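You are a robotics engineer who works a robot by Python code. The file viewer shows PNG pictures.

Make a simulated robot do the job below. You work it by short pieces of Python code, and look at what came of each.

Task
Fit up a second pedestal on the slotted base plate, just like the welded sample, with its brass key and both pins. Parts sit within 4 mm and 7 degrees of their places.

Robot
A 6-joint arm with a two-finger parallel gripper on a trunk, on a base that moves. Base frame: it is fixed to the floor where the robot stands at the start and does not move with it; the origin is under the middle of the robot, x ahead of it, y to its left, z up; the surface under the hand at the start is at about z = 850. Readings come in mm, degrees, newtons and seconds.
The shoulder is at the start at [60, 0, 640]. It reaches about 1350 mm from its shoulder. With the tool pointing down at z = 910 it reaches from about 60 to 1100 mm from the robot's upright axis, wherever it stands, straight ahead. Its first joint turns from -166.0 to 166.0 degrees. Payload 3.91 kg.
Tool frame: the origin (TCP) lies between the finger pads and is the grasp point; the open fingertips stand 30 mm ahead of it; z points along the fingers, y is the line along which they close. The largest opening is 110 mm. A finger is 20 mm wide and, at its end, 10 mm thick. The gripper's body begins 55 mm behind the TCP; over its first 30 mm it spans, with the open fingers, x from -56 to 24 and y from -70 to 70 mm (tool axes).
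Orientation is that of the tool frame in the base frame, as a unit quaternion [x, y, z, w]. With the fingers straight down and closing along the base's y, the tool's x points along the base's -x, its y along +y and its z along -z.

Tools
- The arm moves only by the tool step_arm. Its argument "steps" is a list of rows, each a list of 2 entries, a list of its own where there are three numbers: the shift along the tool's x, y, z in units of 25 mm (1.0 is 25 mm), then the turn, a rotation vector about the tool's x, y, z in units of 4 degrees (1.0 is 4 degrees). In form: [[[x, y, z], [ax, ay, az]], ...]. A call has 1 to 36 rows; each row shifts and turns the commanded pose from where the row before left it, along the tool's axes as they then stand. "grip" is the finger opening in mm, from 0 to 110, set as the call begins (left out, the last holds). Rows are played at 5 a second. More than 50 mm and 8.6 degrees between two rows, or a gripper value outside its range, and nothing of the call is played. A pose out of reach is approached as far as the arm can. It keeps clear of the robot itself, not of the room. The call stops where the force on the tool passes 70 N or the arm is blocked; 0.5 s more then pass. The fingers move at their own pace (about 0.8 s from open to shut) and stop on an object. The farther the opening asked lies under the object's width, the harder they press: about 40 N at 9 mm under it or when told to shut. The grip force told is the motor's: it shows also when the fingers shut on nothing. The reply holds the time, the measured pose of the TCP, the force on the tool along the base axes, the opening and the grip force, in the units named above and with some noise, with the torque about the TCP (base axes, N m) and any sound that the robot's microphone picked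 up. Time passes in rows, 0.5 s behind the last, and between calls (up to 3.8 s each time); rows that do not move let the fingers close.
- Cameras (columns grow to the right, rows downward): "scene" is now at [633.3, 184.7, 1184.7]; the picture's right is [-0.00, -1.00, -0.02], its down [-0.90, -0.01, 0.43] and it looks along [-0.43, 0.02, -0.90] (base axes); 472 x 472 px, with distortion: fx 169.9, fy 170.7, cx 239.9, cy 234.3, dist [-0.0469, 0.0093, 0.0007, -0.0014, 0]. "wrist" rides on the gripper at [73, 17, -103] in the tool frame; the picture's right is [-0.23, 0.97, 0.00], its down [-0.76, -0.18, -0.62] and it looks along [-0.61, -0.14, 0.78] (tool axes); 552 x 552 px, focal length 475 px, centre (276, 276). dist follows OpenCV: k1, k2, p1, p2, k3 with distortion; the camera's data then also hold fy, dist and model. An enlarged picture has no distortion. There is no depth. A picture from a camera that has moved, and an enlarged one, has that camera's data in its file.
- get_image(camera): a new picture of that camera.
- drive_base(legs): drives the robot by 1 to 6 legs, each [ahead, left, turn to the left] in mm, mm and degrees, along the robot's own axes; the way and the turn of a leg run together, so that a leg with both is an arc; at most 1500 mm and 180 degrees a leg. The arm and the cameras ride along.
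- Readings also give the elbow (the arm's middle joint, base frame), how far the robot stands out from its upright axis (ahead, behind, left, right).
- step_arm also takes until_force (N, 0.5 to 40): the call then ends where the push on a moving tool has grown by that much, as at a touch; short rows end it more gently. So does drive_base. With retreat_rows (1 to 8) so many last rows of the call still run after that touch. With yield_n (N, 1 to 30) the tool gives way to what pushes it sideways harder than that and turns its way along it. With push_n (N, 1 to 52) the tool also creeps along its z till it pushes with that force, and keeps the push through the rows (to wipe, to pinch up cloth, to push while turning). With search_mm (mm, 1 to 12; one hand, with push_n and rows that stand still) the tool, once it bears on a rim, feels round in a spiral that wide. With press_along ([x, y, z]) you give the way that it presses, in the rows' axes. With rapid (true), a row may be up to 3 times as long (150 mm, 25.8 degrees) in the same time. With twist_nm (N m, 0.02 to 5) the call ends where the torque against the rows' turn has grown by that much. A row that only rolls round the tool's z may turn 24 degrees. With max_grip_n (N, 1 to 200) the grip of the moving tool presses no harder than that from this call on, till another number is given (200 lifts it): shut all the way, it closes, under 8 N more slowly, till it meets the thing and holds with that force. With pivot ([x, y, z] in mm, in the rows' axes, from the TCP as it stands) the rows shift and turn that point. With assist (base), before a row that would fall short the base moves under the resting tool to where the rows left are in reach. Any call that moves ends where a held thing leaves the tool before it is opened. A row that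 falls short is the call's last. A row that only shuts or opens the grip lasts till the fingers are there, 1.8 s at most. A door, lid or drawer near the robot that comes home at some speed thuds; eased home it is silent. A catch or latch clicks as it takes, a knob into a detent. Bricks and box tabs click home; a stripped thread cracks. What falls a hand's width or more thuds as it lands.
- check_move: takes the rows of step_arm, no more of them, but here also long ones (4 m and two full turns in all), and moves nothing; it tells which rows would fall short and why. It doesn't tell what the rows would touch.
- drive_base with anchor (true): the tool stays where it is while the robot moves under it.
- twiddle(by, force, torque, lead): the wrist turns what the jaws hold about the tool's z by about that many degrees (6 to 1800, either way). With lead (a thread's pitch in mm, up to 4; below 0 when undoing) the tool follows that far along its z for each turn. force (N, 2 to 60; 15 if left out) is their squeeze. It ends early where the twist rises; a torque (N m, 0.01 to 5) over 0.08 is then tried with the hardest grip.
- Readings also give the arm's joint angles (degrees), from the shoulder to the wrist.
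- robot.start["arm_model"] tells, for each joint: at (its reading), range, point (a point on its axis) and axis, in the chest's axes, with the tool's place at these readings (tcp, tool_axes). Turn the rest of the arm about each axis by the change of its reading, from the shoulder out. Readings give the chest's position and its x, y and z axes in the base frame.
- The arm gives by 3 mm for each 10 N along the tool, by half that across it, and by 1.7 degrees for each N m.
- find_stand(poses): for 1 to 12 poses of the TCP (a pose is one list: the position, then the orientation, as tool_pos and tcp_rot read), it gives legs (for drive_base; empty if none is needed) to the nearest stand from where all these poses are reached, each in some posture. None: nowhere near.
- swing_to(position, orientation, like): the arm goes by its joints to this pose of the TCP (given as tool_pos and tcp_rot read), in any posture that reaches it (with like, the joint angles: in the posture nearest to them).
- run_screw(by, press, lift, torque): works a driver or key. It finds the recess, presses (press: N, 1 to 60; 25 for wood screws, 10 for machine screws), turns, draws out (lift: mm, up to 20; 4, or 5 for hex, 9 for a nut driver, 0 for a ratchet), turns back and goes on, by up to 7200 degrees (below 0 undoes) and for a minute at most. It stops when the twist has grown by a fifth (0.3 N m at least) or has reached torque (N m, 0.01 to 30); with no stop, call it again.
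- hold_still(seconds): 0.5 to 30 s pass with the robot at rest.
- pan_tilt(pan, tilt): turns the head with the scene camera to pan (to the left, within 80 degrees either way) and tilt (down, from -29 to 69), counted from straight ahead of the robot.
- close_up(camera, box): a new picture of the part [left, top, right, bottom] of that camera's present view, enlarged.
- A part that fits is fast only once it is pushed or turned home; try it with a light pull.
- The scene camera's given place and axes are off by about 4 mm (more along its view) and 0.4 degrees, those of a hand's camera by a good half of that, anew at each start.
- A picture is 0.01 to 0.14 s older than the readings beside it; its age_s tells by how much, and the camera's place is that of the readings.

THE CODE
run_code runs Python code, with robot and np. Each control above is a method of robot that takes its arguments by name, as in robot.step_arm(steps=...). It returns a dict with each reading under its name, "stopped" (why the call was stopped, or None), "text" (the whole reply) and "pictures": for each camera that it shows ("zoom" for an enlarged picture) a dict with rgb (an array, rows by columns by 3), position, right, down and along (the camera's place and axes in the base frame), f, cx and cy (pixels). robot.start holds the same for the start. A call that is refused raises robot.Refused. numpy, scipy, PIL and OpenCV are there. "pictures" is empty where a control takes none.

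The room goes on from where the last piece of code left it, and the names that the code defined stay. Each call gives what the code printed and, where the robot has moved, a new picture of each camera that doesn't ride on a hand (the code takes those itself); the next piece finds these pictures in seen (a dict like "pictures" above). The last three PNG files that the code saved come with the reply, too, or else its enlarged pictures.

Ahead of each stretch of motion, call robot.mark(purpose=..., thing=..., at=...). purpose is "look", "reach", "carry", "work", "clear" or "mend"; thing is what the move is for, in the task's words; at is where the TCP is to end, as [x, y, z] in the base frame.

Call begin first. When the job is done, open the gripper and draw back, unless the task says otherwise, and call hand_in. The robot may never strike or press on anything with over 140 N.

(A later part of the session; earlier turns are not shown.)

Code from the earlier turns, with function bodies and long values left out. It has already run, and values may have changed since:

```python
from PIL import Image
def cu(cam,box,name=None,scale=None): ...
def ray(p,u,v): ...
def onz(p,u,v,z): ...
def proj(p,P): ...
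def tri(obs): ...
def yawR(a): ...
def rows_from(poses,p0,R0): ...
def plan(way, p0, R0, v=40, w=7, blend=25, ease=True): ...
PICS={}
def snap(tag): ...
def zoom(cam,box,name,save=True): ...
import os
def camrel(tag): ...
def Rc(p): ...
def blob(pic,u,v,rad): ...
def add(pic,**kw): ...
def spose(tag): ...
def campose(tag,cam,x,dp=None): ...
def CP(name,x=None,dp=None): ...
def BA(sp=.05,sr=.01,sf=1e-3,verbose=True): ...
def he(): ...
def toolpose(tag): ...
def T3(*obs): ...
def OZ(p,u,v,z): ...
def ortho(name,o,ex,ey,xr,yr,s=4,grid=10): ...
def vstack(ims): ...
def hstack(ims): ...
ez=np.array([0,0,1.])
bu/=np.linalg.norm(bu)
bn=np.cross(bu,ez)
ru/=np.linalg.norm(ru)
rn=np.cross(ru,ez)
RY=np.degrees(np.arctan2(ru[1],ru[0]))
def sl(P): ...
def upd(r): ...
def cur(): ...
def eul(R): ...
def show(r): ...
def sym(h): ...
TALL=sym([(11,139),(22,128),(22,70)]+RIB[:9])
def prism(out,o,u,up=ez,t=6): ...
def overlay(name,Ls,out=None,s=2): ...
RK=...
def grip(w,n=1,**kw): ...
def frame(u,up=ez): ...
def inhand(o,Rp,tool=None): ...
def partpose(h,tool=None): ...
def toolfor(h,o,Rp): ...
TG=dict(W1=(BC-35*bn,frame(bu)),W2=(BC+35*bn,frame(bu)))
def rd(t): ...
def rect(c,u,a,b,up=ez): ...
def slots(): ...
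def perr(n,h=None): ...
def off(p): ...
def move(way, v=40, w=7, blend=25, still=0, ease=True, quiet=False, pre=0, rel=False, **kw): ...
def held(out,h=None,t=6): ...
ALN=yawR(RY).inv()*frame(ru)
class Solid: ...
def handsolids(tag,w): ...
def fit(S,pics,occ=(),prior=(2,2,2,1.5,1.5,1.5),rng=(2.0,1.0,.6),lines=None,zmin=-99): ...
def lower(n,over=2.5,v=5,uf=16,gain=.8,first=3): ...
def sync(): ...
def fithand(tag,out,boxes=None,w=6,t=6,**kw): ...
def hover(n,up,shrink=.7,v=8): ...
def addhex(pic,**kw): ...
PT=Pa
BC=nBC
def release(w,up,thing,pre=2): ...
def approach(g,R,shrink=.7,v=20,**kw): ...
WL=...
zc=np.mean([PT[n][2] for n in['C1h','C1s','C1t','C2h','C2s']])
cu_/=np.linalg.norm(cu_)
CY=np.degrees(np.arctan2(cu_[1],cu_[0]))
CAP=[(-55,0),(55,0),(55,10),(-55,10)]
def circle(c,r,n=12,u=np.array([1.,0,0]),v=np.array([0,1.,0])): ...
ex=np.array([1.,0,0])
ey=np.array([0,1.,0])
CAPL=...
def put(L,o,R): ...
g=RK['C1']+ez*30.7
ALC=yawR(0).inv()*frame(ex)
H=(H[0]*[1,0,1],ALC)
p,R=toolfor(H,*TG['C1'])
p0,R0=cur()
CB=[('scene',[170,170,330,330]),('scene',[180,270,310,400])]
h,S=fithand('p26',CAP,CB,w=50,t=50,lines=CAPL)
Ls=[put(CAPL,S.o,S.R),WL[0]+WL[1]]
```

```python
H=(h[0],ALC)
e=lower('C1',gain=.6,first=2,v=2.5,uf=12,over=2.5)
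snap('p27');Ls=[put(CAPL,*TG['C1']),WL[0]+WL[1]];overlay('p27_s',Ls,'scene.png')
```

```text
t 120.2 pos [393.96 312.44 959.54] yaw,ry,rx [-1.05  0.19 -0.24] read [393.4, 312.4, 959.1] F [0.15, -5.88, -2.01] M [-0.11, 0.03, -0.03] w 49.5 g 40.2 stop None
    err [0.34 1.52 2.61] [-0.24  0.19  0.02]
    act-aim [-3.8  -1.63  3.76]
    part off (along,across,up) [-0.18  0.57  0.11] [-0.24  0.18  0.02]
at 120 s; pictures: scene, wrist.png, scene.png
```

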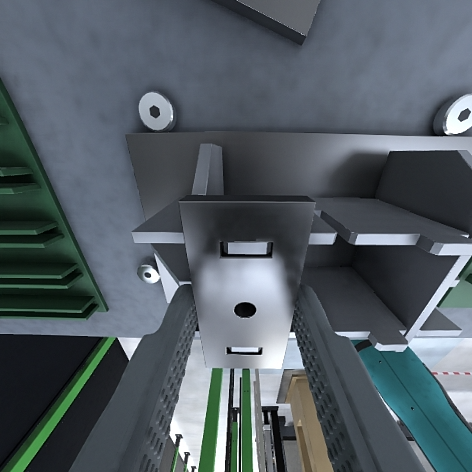

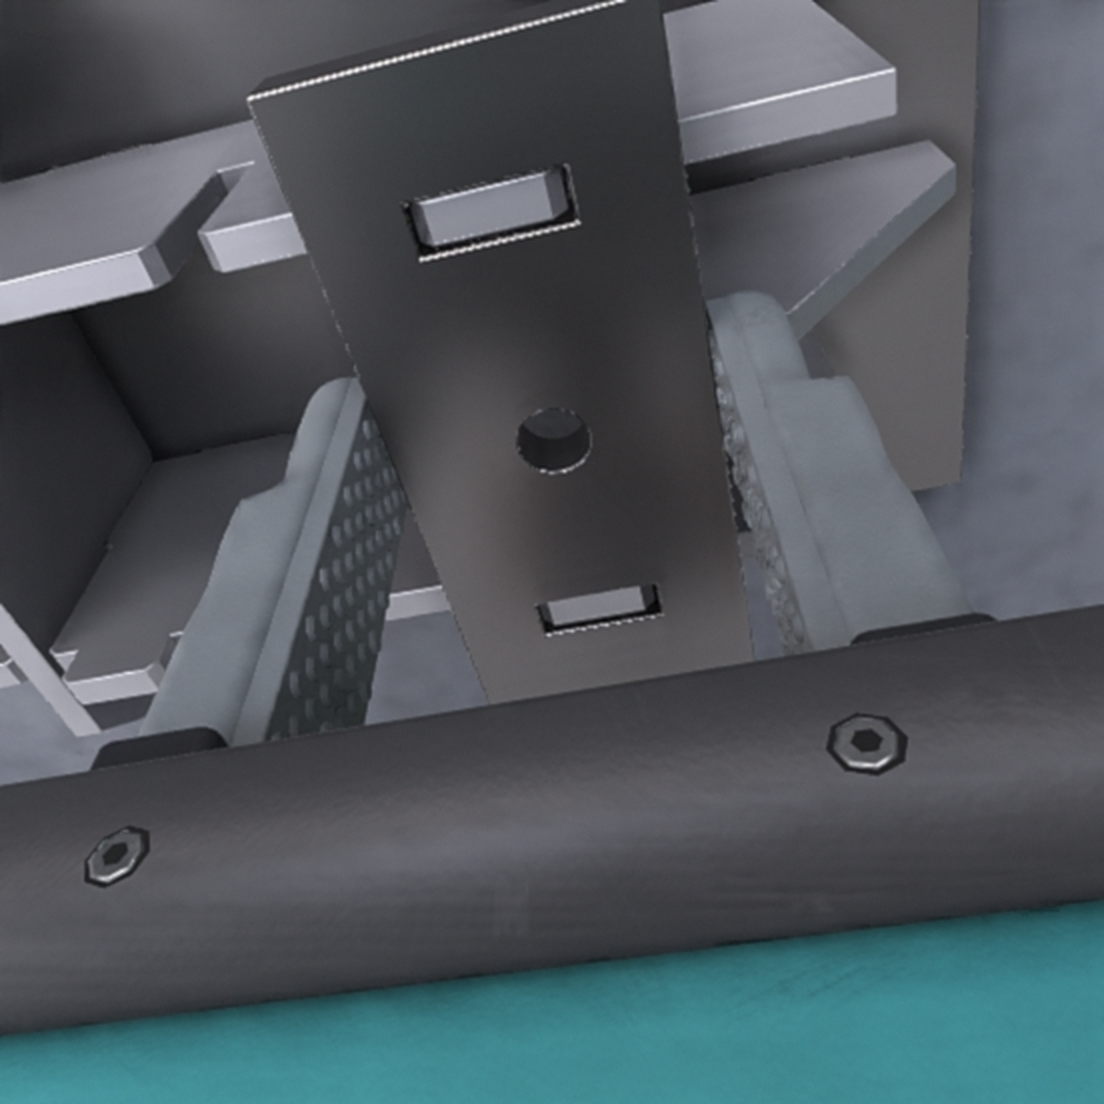

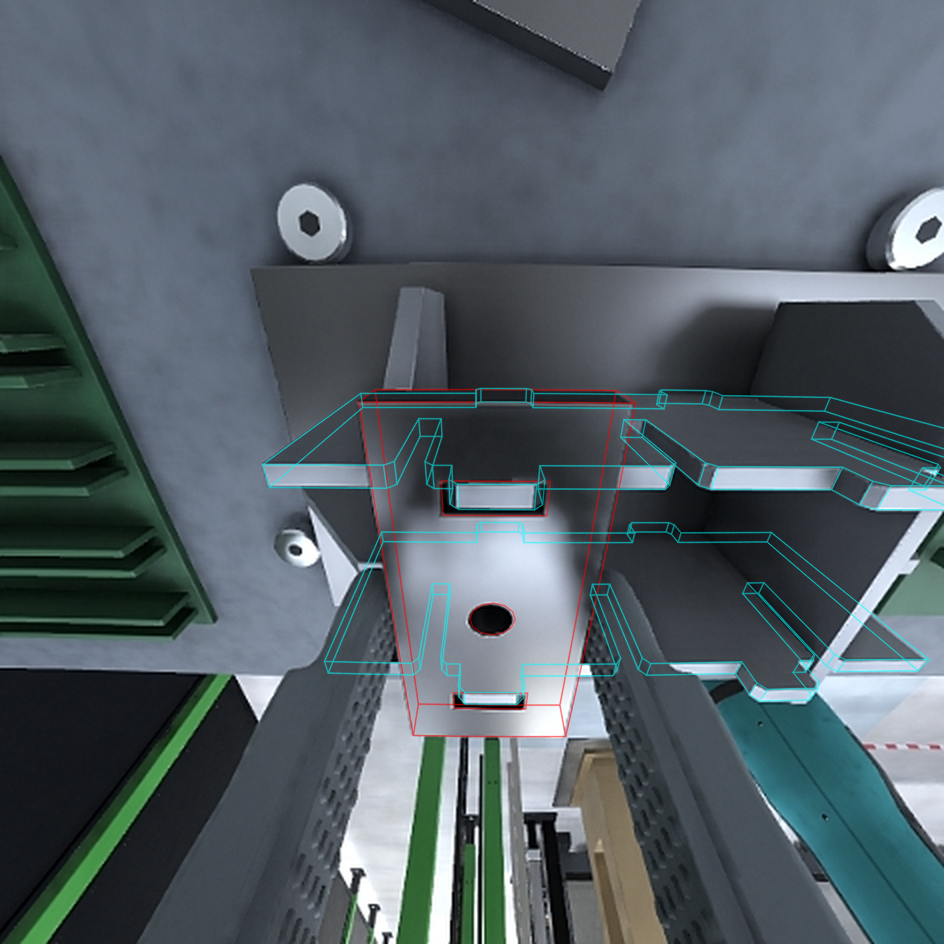

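```python
r=release(66,35,'first cap plate')
g=RK['C2']+ez*31.3
robot.mark(purpose='reach',thing='second cap plate',at=g.round(1).tolist())
r=move([(g+ez*90+ey*40,yawR(CY)),(g+ez*30,yawR(CY))],v=40,blend=40,still=1)
snap('p28');zoom('scene',[300,200,440,340],'p28_pins')
e=approach(g,yawR(CY),shrink=1.2)
if np.abs(e).max()<3:
    r=grip(0)
    H=inhand(RK['C2'],frame(cu_));print(H[0]);H=(H[0]*[1,0,1],ALC)
    p,R=toolfor(H,*TG['C2']);p0,R0=cur();print(p,eul(R));sync()
    robot.mark(purpose='carry',thing='second cap plate',at=p.round(1).tolist())
    r=move([(p0+ez*100+ey*10,yawR(CY)),(p+ez*38,R),(p+ez*16,R)],v=36,blend=30,still=2);perr('C2')
    snap('p29')
    h,S=fithand('p29',CAP,CB,w=50,t=50,lines=CAPL);print(h[0],H[0]);H=(h[0],ALC);perr('C2')
    Ls=[put(CAPL,S.o,S.R),WL[0]+WL[1],put(CAPL,*TG['C1'])];overlay('p29_w',Ls,'wrist.png');overlay('p29_s',Ls,'scene.png')
```

```text
t 122.9 pos [393.55 314.26 996.66] yaw,ry,rx [-1.04  0.04 -0.04] read [393.5, 312.4, 997.1] F [0.1, 0.1, -1.1] M [0.01, -0.04, 0.01] w 65.9 g 0.2 stop None
    err [-0.41  1.81 -0.37] [-0.04  0.04  0.03]
    act-aim [-4.2   0.18  3.39]
t 125.8 pos [360.33 -60.24 926.12] yaw,ry,rx [-1.06  0.09  0.09] read [361.1, -61.3, 925.1] F [0.1, -0.6, 0.6] M [0.01, 0.0, -0.02] w 65.9 g 0.0 stop None
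    err [ 1.93 -1.04 -0.38] [ 0.09  0.09 -0.  ]
    act-aim [-1.1  -2.27  1.68]
t 126.9 pos [359.34 -61.03 896.29] yaw,ry,rx [-1.04  0.07 -0.02] read [359.4, -62.8, 896.1] F [0.3, 0.6, -0.4] M [0.01, 0.01, -0.02] w 65.9 g 0.0 stop None
    err [-0.03 -1.31 -0.21] [-0.02  0.07  0.02]
    act-aim [-1.13 -3.58  1.47]
    off in tool axes [-0.97 -1.81  0.21]
t 127.8 pos [359.54 -60.97 896.39] yaw,ry,rx [-1.04  0.06  0.08] read [359.6, -62.8, 896.2] F [-0.1, -0.08, 0.06] M [-0.04, 0.0, 0.02] w 49.9 g 39.8 stop None
    err [ 0.18 -1.25 -0.11] [0.08 0.06 0.02]
[ 1.14  1.7  31.19]
[394.79 219.51 960.89] [-1.07  0.   -0.  ]
t 130.9 pos [392.1  220.94 976.16] yaw,ry,rx [-1.06  0.12  0.06] read [391.7, 221.2, 975.7] F [0.35, 0.44, -4.43] M [0.0, -0.02, 0.0] w 49.9 g 40.0 stop None
    err [-2.69  1.43 -0.73] [0.06 0.12 0.01]
    act-aim [-5.79  0.13  1.37]
    part off (along,across,up) [-2.78  1.42 15.27] [0.06 0.12 0.01]
    fit [ 0.08 -0.23 -0.55 -0.01  0.06 -0.05] sd [0.05 0.05 0.06 0.2  0.06 0.09] n 252 med 0.44
[ 1.06 -0.23 31.74] [ 1.14  0.   31.19]
    part off (along,across,up) [-2.71  1.18 14.72] [0.06 0.12 0.01]
at 131 s; pictures: scene, p28_pins.png, wrist.png, scene.png
```

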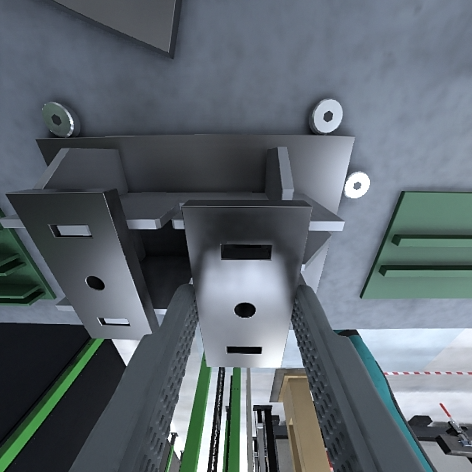

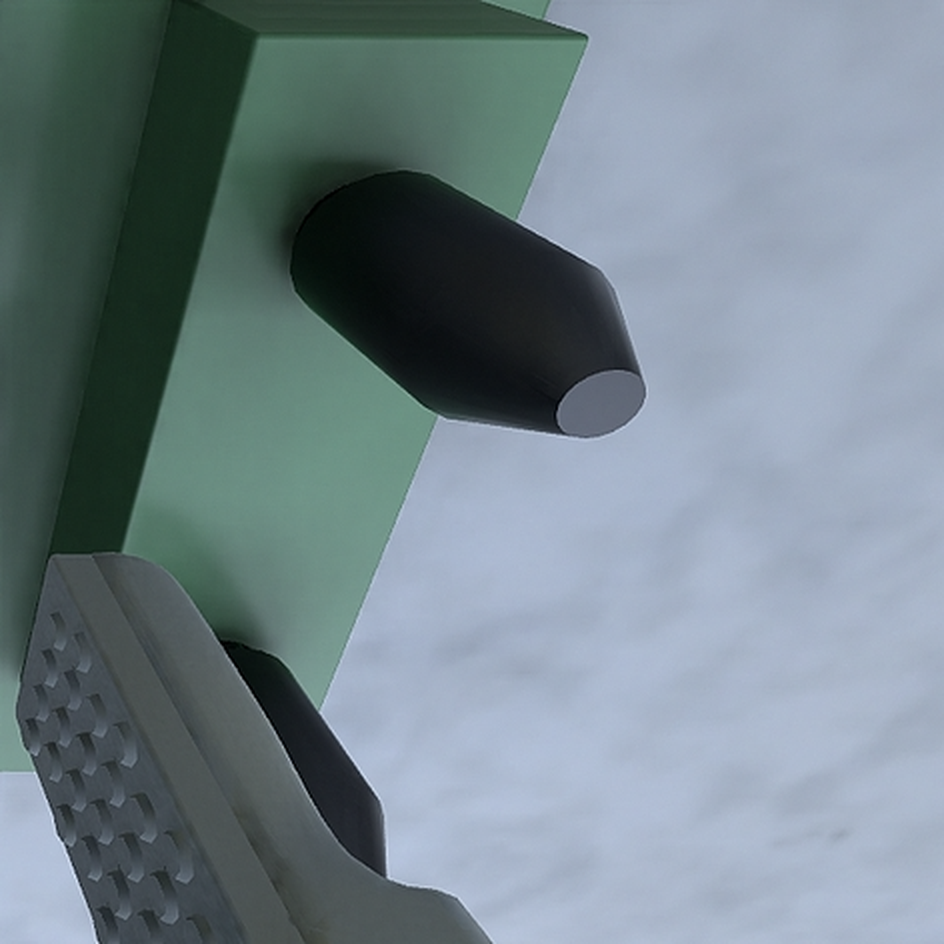

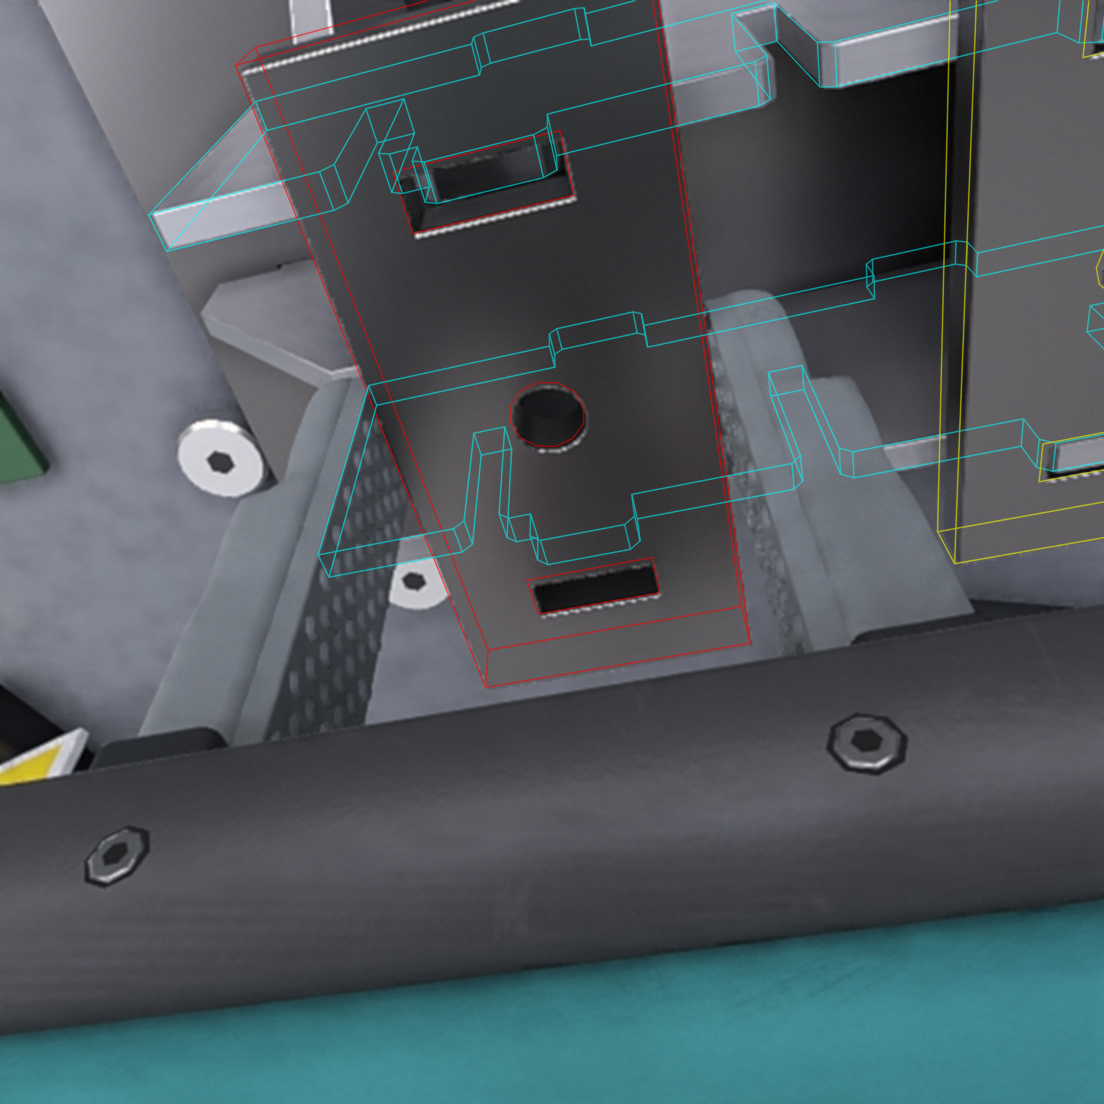

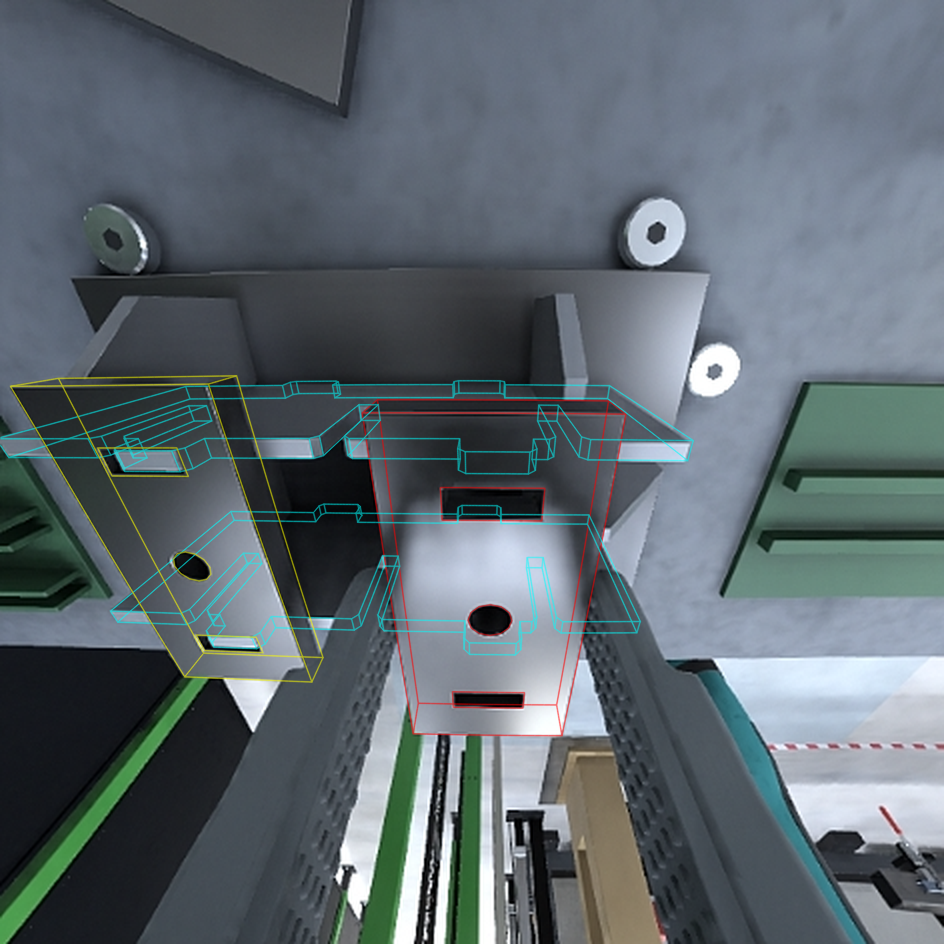

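```python
TG['C2']=(TG['C2'][0]-bn*.2,TG['C2'][1])
e=hover('C2',11.5,shrink=.8)
if abs(e[0])<1.5 and abs(e[1])<2: e=lower('C2',gain=.45,first=1.2,v=2.5,uf=12,over=2.5)
snap('p30');Ls=[put(CAPL,*TG['C2'])];overlay('p30_s',Ls,'scene.png')
```

```text
t 131.7 pos [394.29 220.22 973.68] yaw,ry,rx [-1.04  0.14  0.06] read [393.9, 218.3, 973.1] F [-0.4, 0.4, -4.9] M [0.03, -0.02, -0.05] w 49.9 g 40.0 stop None
    err [0.42 0.15 0.73] [0.06 0.14 0.03]
    act-aim [-5.37  0.28  2.1 ]
    part off (along,across,up) [-0.31  0.49 12.23] [0.05 0.14 0.03]
t 133.9 pos [395.6  220.33 961.46] yaw,ry,rx [-1.05  0.12  0.06] read [394.7, 218.8, 960.0] F [-1.82, -1.08, 1.7] M [0.03, 0.01, 0.07] w 49.9 g 39.9 stop None
    err [1.17 0.34 2.52] [0.06 0.12 0.02]
    act-aim [-4.19  0.62  4.62]
    part off (along,across,up) [1.   0.63 0.02] [0.06 0.12 0.02]
at 134 s; pictures: scene, wrist.png, scene.png
```

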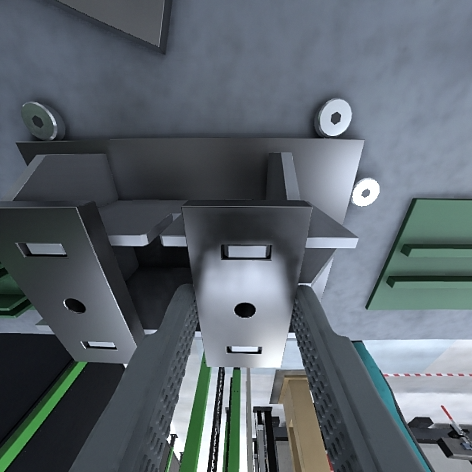

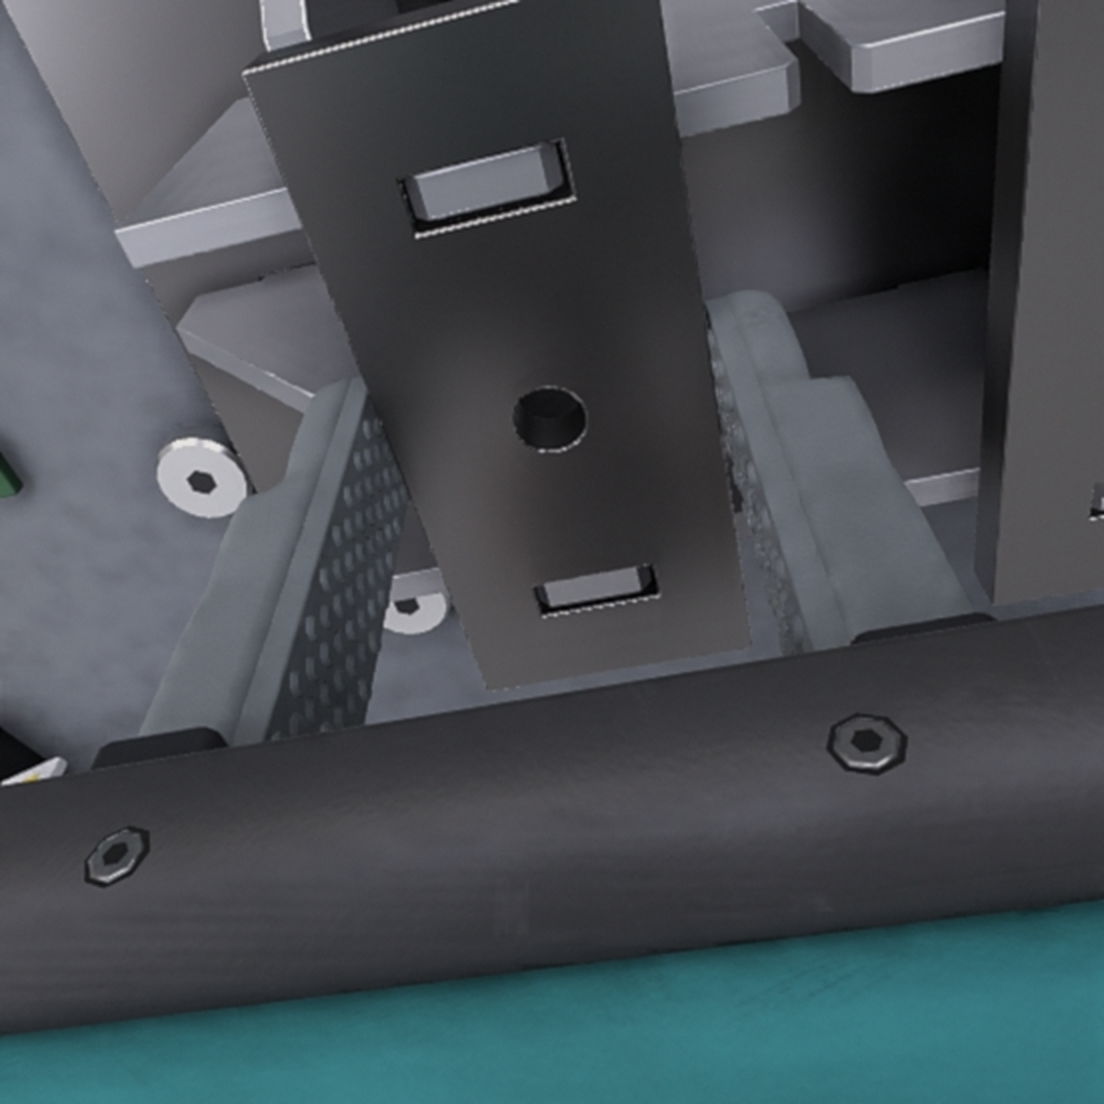

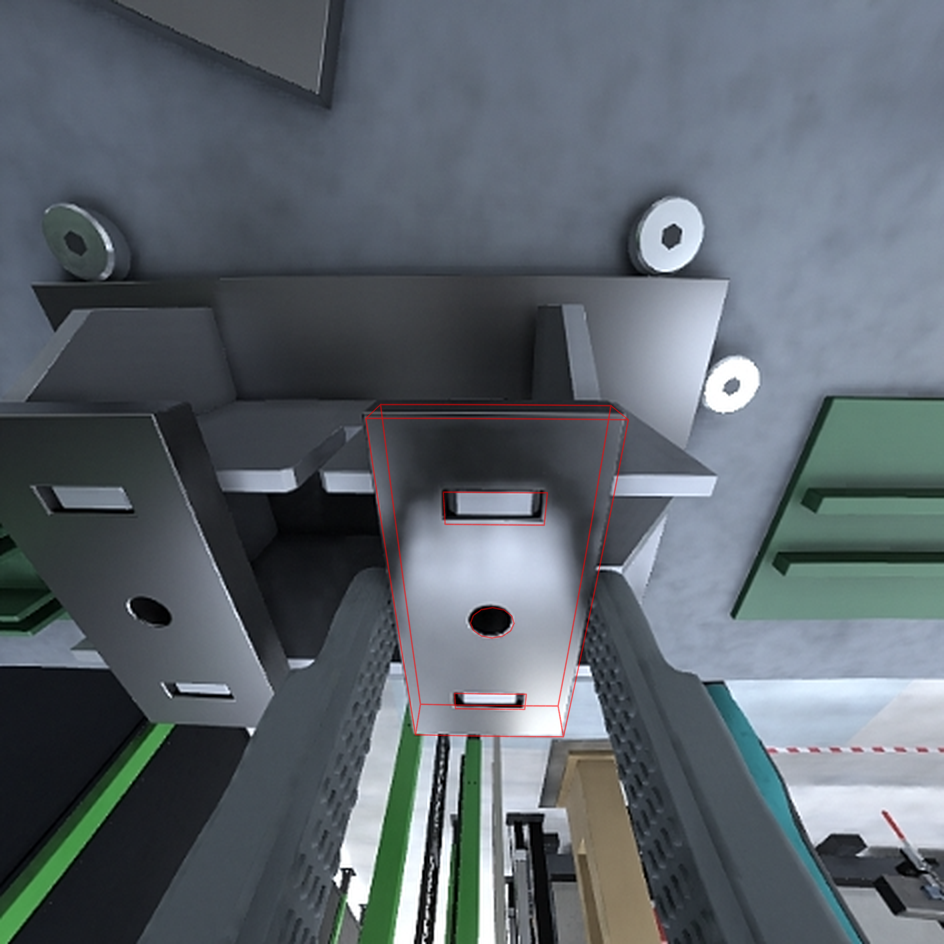

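```python
r=release(64,35,'second cap plate')
g=RK['T']+ez*125
robot.mark(purpose='reach',thing='tall middle rib',at=g.round(1).tolist())
r=move([(g+ez*66+[3,0,0],yawR(RY)),(g+ez*54+[3,0,0],yawR(RY))],v=40,blend=30,still=1,grip=28)
e=approach(g,yawR(RY),shrink=1)
snap('p31');L=prism(TALL,RK['T'],ru);overlay('p31_w',[L],'wrist.png');overlay('p31_s',[L],'scene.png')
```

```text
t 136.6 pos [394.88 220.82 996.11] yaw,ry,rx [-1.05  0.16  0.04] read [394.2, 220.1, 996.9] F [-0.7, 0.7, 0.4] M [-0.02, -0.01, -0.02] w 64.1 g 0.1 stop None
    err [-0.72  0.49 -2.86] [0.04 0.16 0.02]
    act-aim [-4.92  1.11  1.77]
t 140.5 pos [ 552.08  593.22 1032.53] yaw,ry,rx [88.87 -0.1  -0.09] read [552.4, 593.1, 1032.6] F [0.0, -0.3, -0.3] M [-0.04, 0.01, 0.03] w 27.7 g 0.1 stop None
    err [-2.05  0.82 -0.87] [-0.09 -0.1  -0.04]
    act-aim [-3.86  0.81  0.53]
t 142.0 pos [549.46 589.92 981.63] yaw,ry,rx [88.86 -0.1  -0.1 ] read [550.6, 589.5, 980.8] F [0.1, -0.5, 0.4] M [-0.02, 0.0, -0.01] w 27.7 g 0.0 stop None
    err [-2.14 -2.9   2.23] [-0.1  -0.1  -0.05]
    act-aim [-6.   -2.09  2.76]
    off in tool axes [ 2.52  1.62 -2.23]
at 142 s; pictures: scene, wrist.png, scene.png
```

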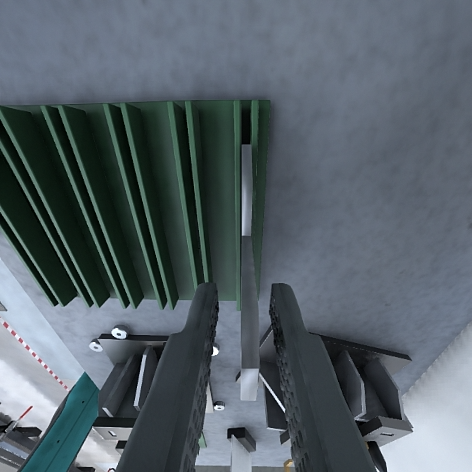

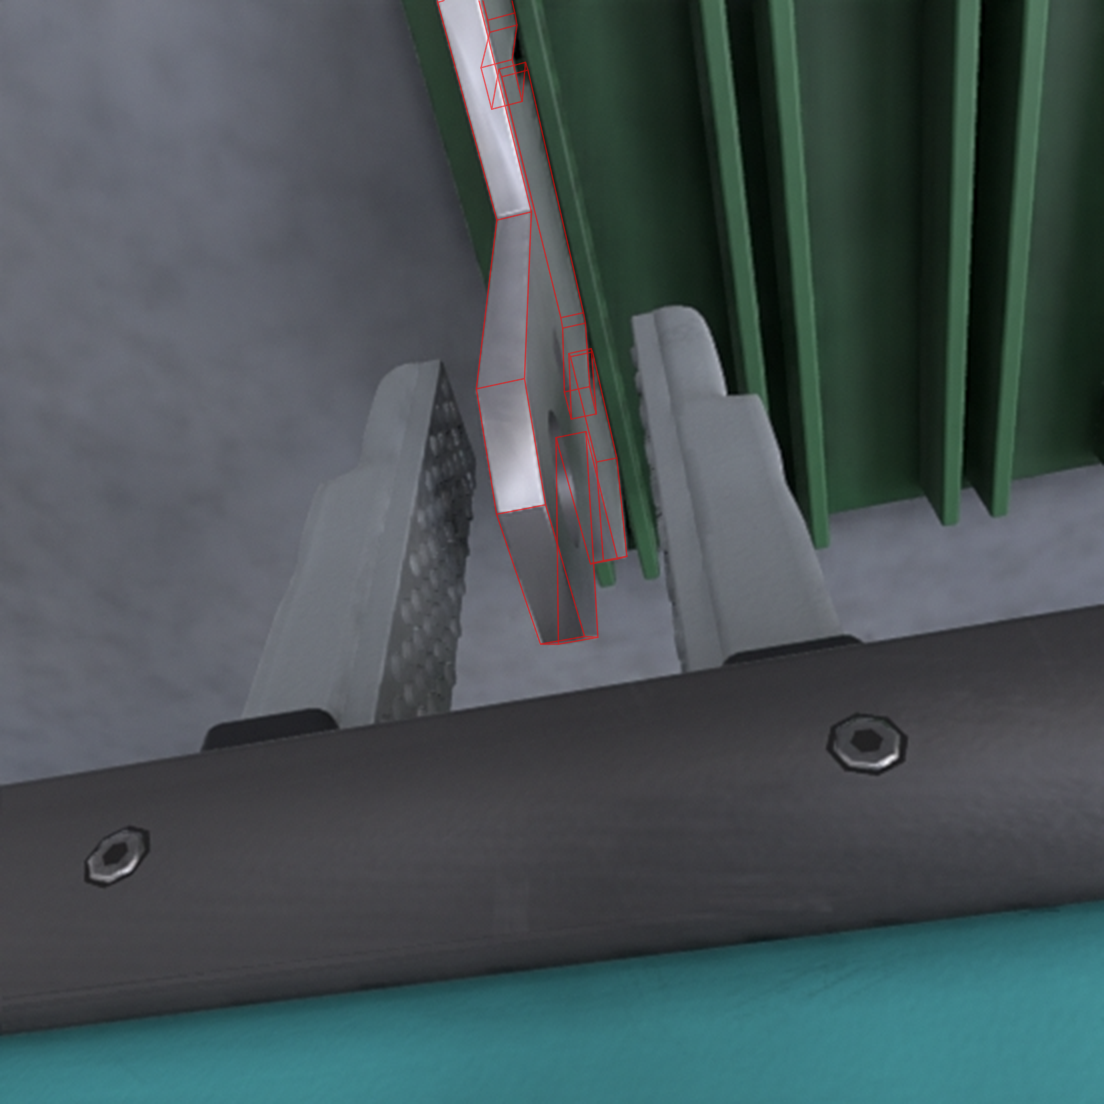

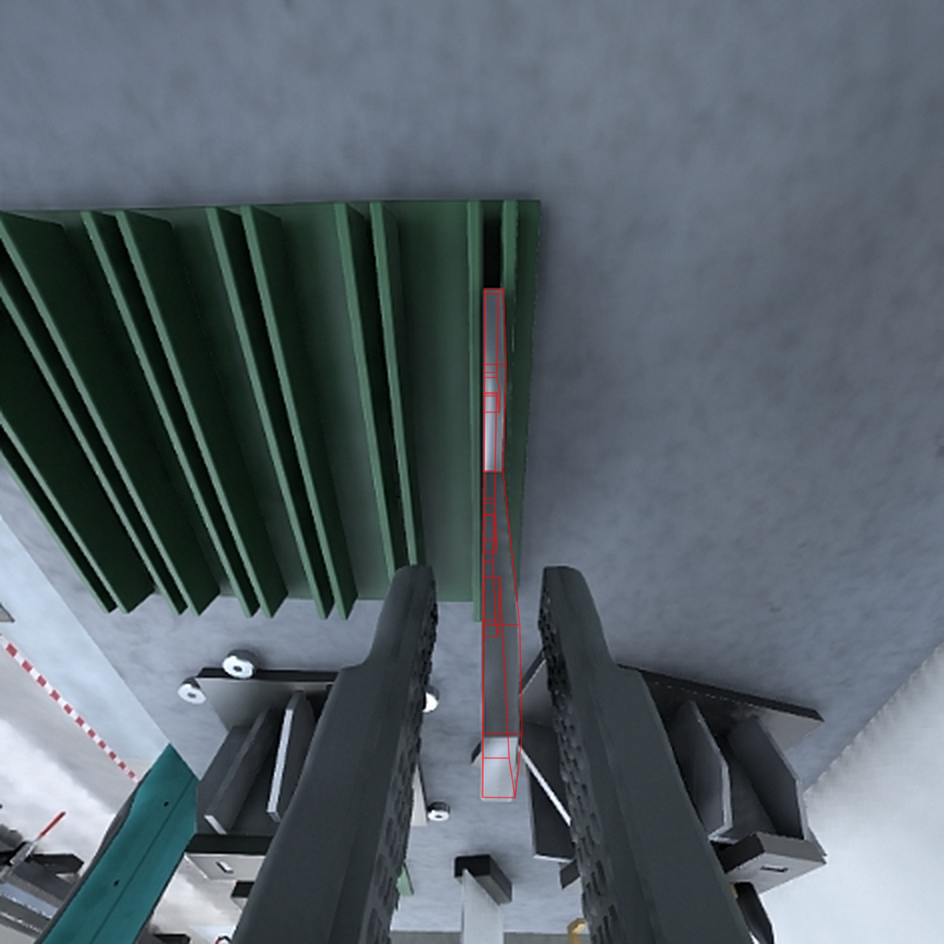

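```python
r=grip(0)
H=inhand(RK['T'],frame(ru));print(H[0]);H=(H[0]*[1,0,1],ALN)
p,R=toolfor(H,*TG['T']);p0,R0=cur();print(p,eul(R));sync()
robot.mark(purpose='carry',thing='tall middle rib',at=p.round(1).tolist())
r=move([(p0+ez*90+rn*1,yawR(RY)),(p+ez*120-ex*1.5,R),(p+ez*82-ex*1.5,R)],v=36,blend=22,still=2);perr('T')
snap('p32');h,S=fithand('p32',TALL,[('scene',[200,130,300,230]),('scene',[200,220,300,320]),('scene',[200,315,300,415])],prior=(2,2,2,.3,1,.3));print(h[0],H[0])
Ls=[S.lines(),WL[0]+WL[1],put(CAPL,*TG['C1'])+put(CAPL,*TG['C2'])];overlay('p32_w',Ls,'wrist.png');overlay('p32_s',Ls,'scene.png')
```

```text
t 142.5 pos [549.94 589.79 981.89] yaw,ry,rx [88.87 -0.2  -0.14] read [551.1, 589.3, 981.0] F [0.55, 0.16, -0.03] M [-0.05, -0.11, 0.01] w 6.0 g 40.3 stop None
    err [-1.66 -3.02  2.49] [-0.14 -0.2  -0.04]
[ -2.95  -0.68 127.48]
[391.56 265.53 987.38] [-1.07  0.   -0.  ]
t 146.8 pos [ 394.15  265.71 1066.86] yaw,ry,rx [-0.99  0.21  0.13] read [394.6, 265.1, 1066.7] F [0.67, 0.09, -6.86] M [0.01, 0.01, 0.01] w 6.0 g 40.0 stop None
    err [ 4.09  0.17 -2.52] [0.13 0.21 0.08]
    act-aim [ 0.99 -1.12 -0.42]
    part off (along,across,up) [ 2.12  0.51 79.47] [0.13 0.21 0.08]
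    fit [-1.06 -0.2   0.63 -0.02 -0.14  0.02] sd [0.16 0.15 0.11 0.06 0.16 0.1 ] n 153 med 0.02
[ -1.9   -0.2  126.86] [ -2.95  -0.   127.48]
at 147 s; pictures: scene, wrist.png, scene.png
```

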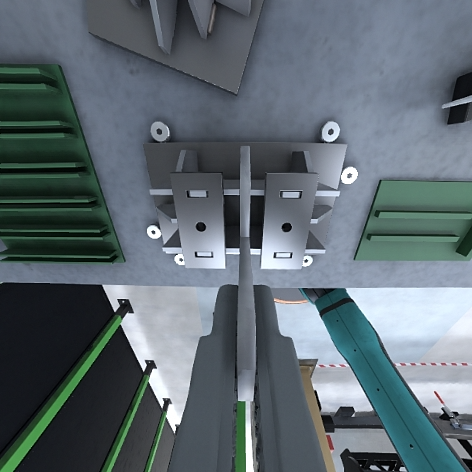

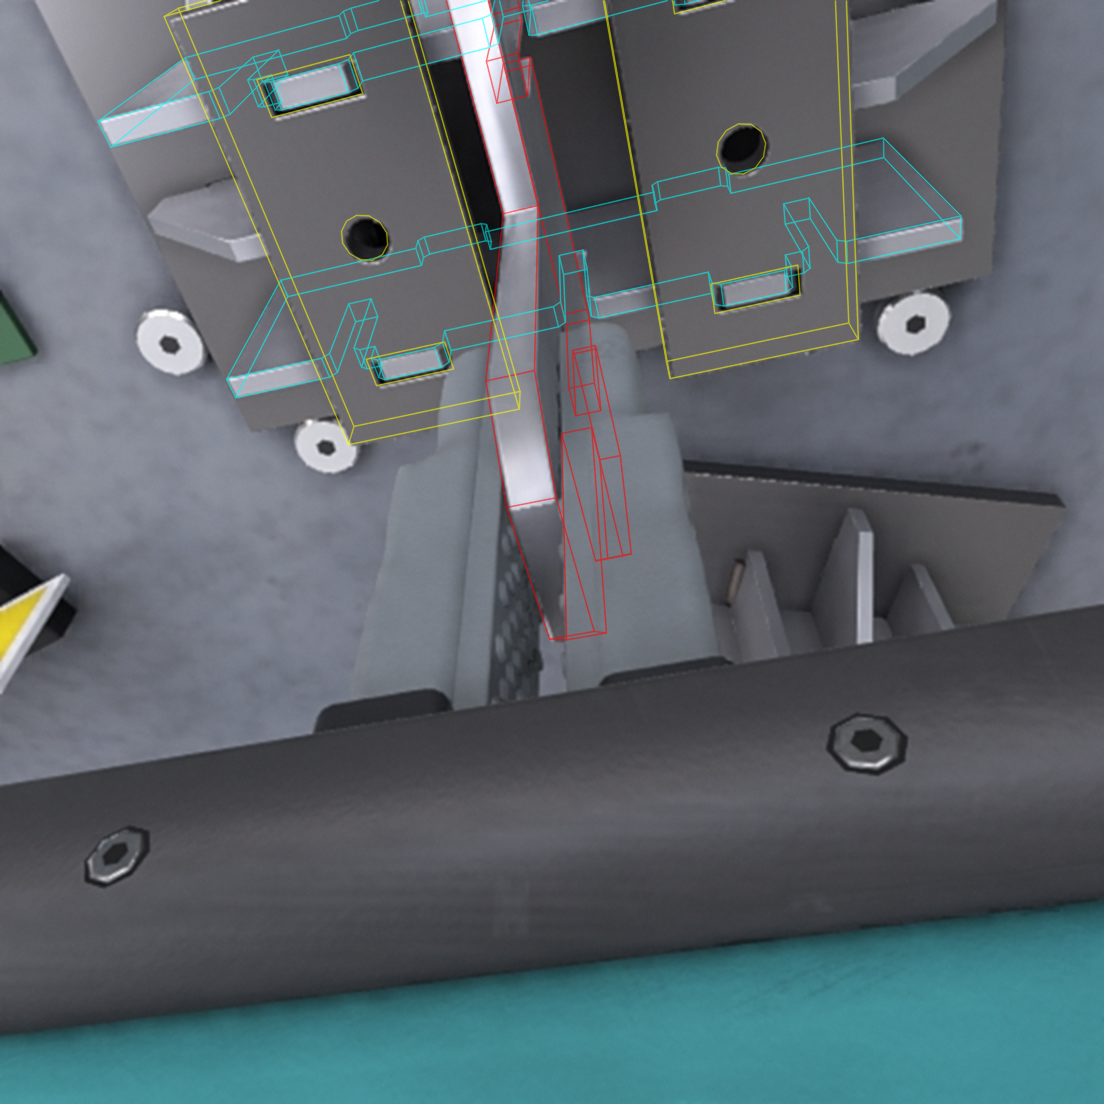

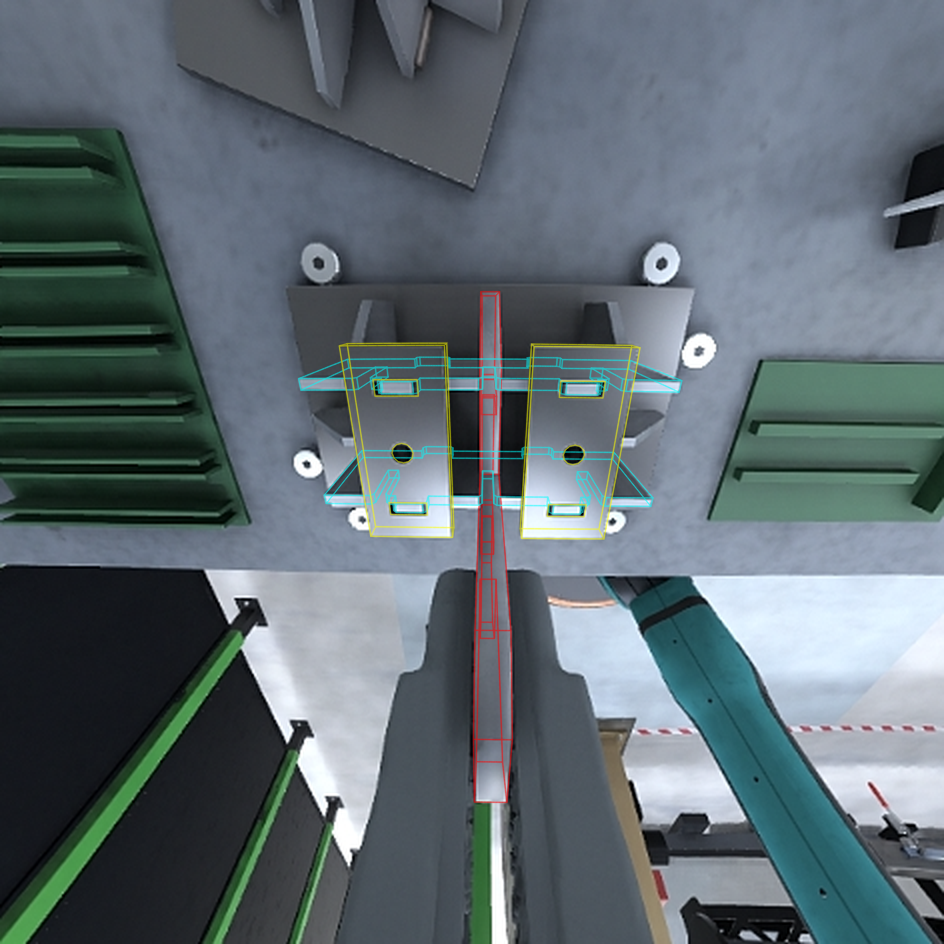

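```python
zoom('scene',[160,160,260,280],'p32_c1',False);zoom('scene',[235,160,335,280],'p32_c2',False)
H=(h[0],ALN);perr('T')
e=lower('T',gain=.6,first=4,uf=18,over=3)
snap('p33');Ls=[prism(TALL,TG['T'][0],bn)];overlay('p33_s',Ls,'scene.png')
# the key on the table, from earlier pictures
ka=T3(('p10_key',577,396),('p1_key',600,487));kb=T3(('p10_key',655,403),('p1_key',632,567));kc=T3(('p10_key',571,445),('p1_key',530,510));kd=T3(('p10_key',648,455),('p1_key',560,592));print(ka,kb,kc,kd)
print(OZ('p10_key',340,461,850),OZ('p10_key',458,515,kc[0][2]))
Image.fromarray(PICS['p3_key']['rgb']).resize((944,944),Image.LANCZOS).save('a.png')
```

```text
part off (along,across,up) [ 1.07  0.31 80.1 ] [0.13 0.21 0.08]
t 151.4 pos [392.69 265.61 986.88] yaw,ry,rx [-0.95  0.14  0.22] read [392.1, 264.6, 986.9] F [-0.22, 0.24, 1.47] M [0.04, -0.17, 0.02] w 6.0 g 39.8 stop None
    err [-0.81  0.08  3.12] [0.22 0.14 0.12]
    act-aim [ 0.18 -1.05  2.7 ]
    part off (along,across,up) [-0.24  0.38  0.12] [0.21 0.14 0.12]
(array([ 700.05, -285.06,  857.46]), array([0.15, 0.15])) (array([ 711.32, -287.44,  857.44]), array([0.2, 0.2])) (array([ 698.87, -290.69,  860.37]), array([0., 0.])) (array([ 709.95, -293.23,  860.62]), array([0.13, 0.13]))
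[ 688.25 -347.62  850.  ] [ 691.82 -320.31  860.37]
at 151 s; pictures: scene, wrist.png, scene.png, a.png
```

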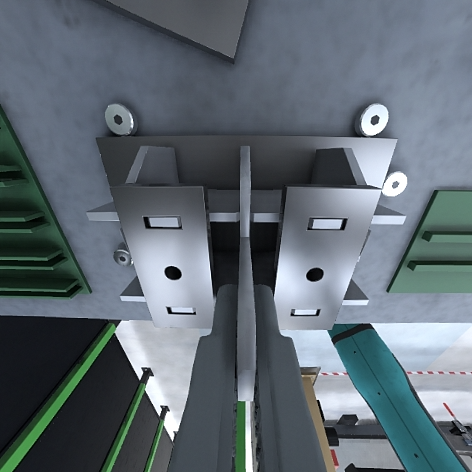

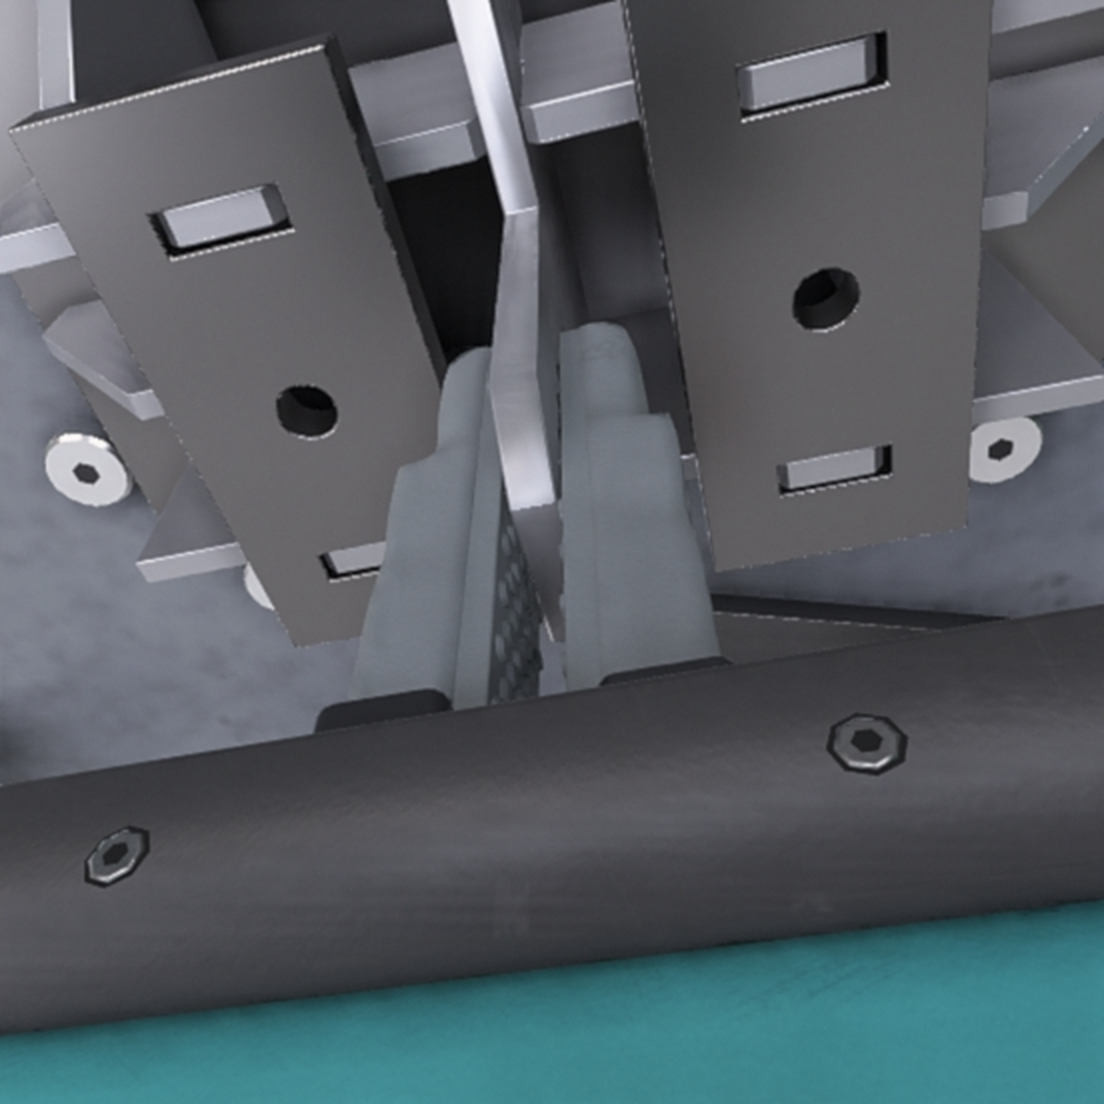

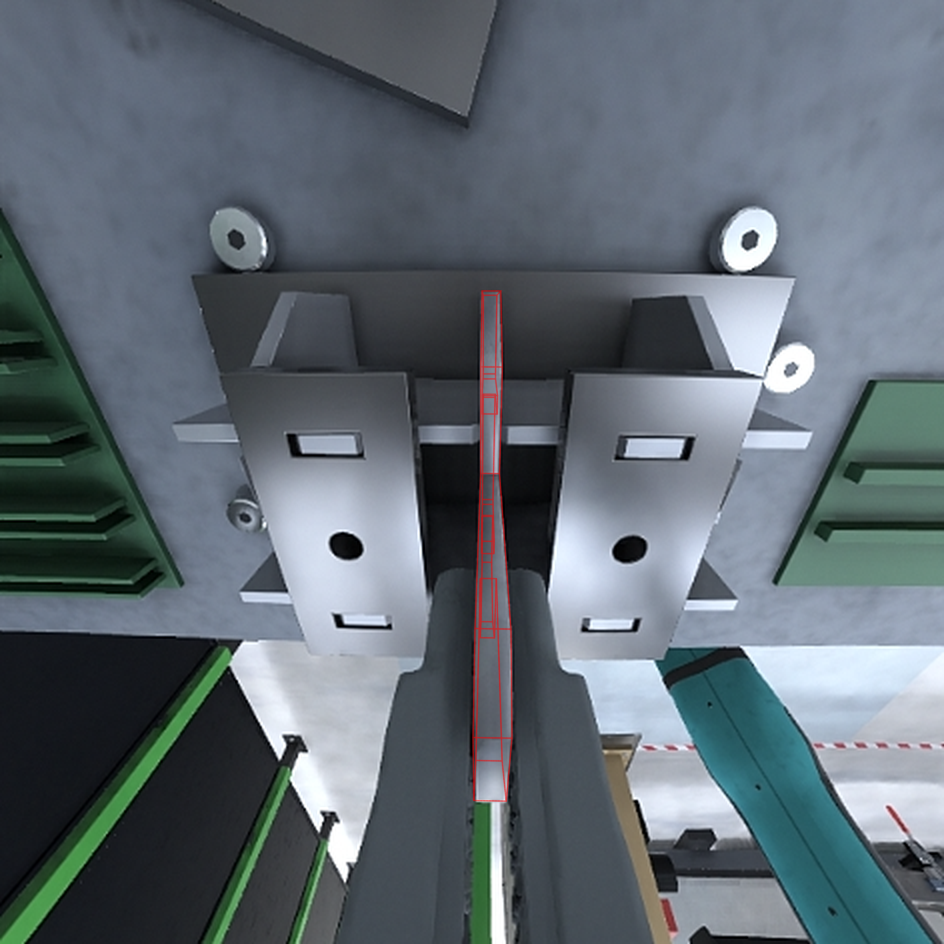

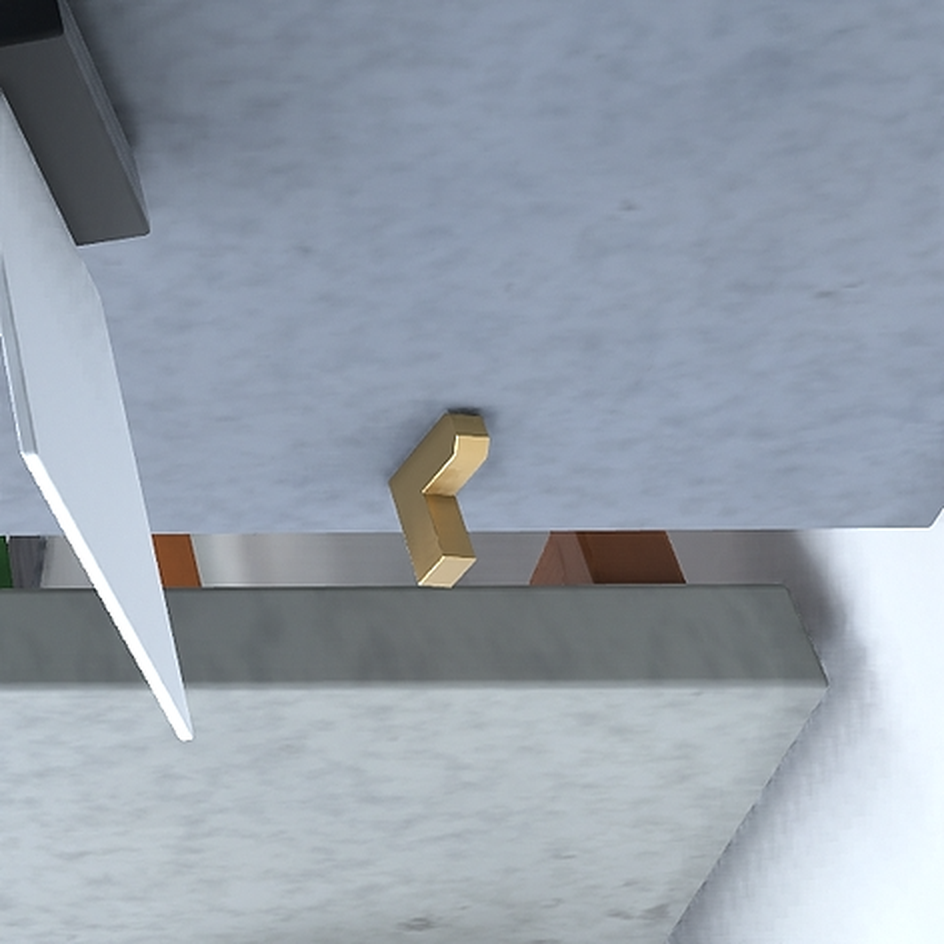

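```python
print('card top',T3(('p1_w',718,440),('p1_s',424,247)),T3(('p1_w',281,632),('p1_s',792,131)))
kt=[T3(('p10_key',*a),('p3_key',*b)) for a,b in [((528,707),(443,557)),((607,713),(475,559)),((442,755),(419,584))]];print(kt)
ku=np.array([np.cos(np.radians(78)),np.sin(np.radians(78)),0]);ktip=(ka[0]+kb[0])/2;K0=ktip-ku*36;K0[2]=850;print(K0)
zoom('scene',[105,180,255,330],'p33_c1',False);zoom('scene',[245,180,395,330],'p33_c2',False)
```

```text
card top (array([516.07,  32.02, 960.41]), array([0.24, 0.24])) (array([ 564.2 , -140.83,  959.18]), array([0.31, 0.31]))
[(array([ 691.35, -319.52,  876.48]), array([0.08, 0.08])), (array([ 702.51, -321.57,  876.48]), array([0.05, 0.05])), (array([ 686.17, -342.49,  876.41]), array([0.14, 0.14]))]
[ 698.2  -321.46  850.  ]
at 151 s; pictures: 337_zoom.png, 338_zoom.png
```

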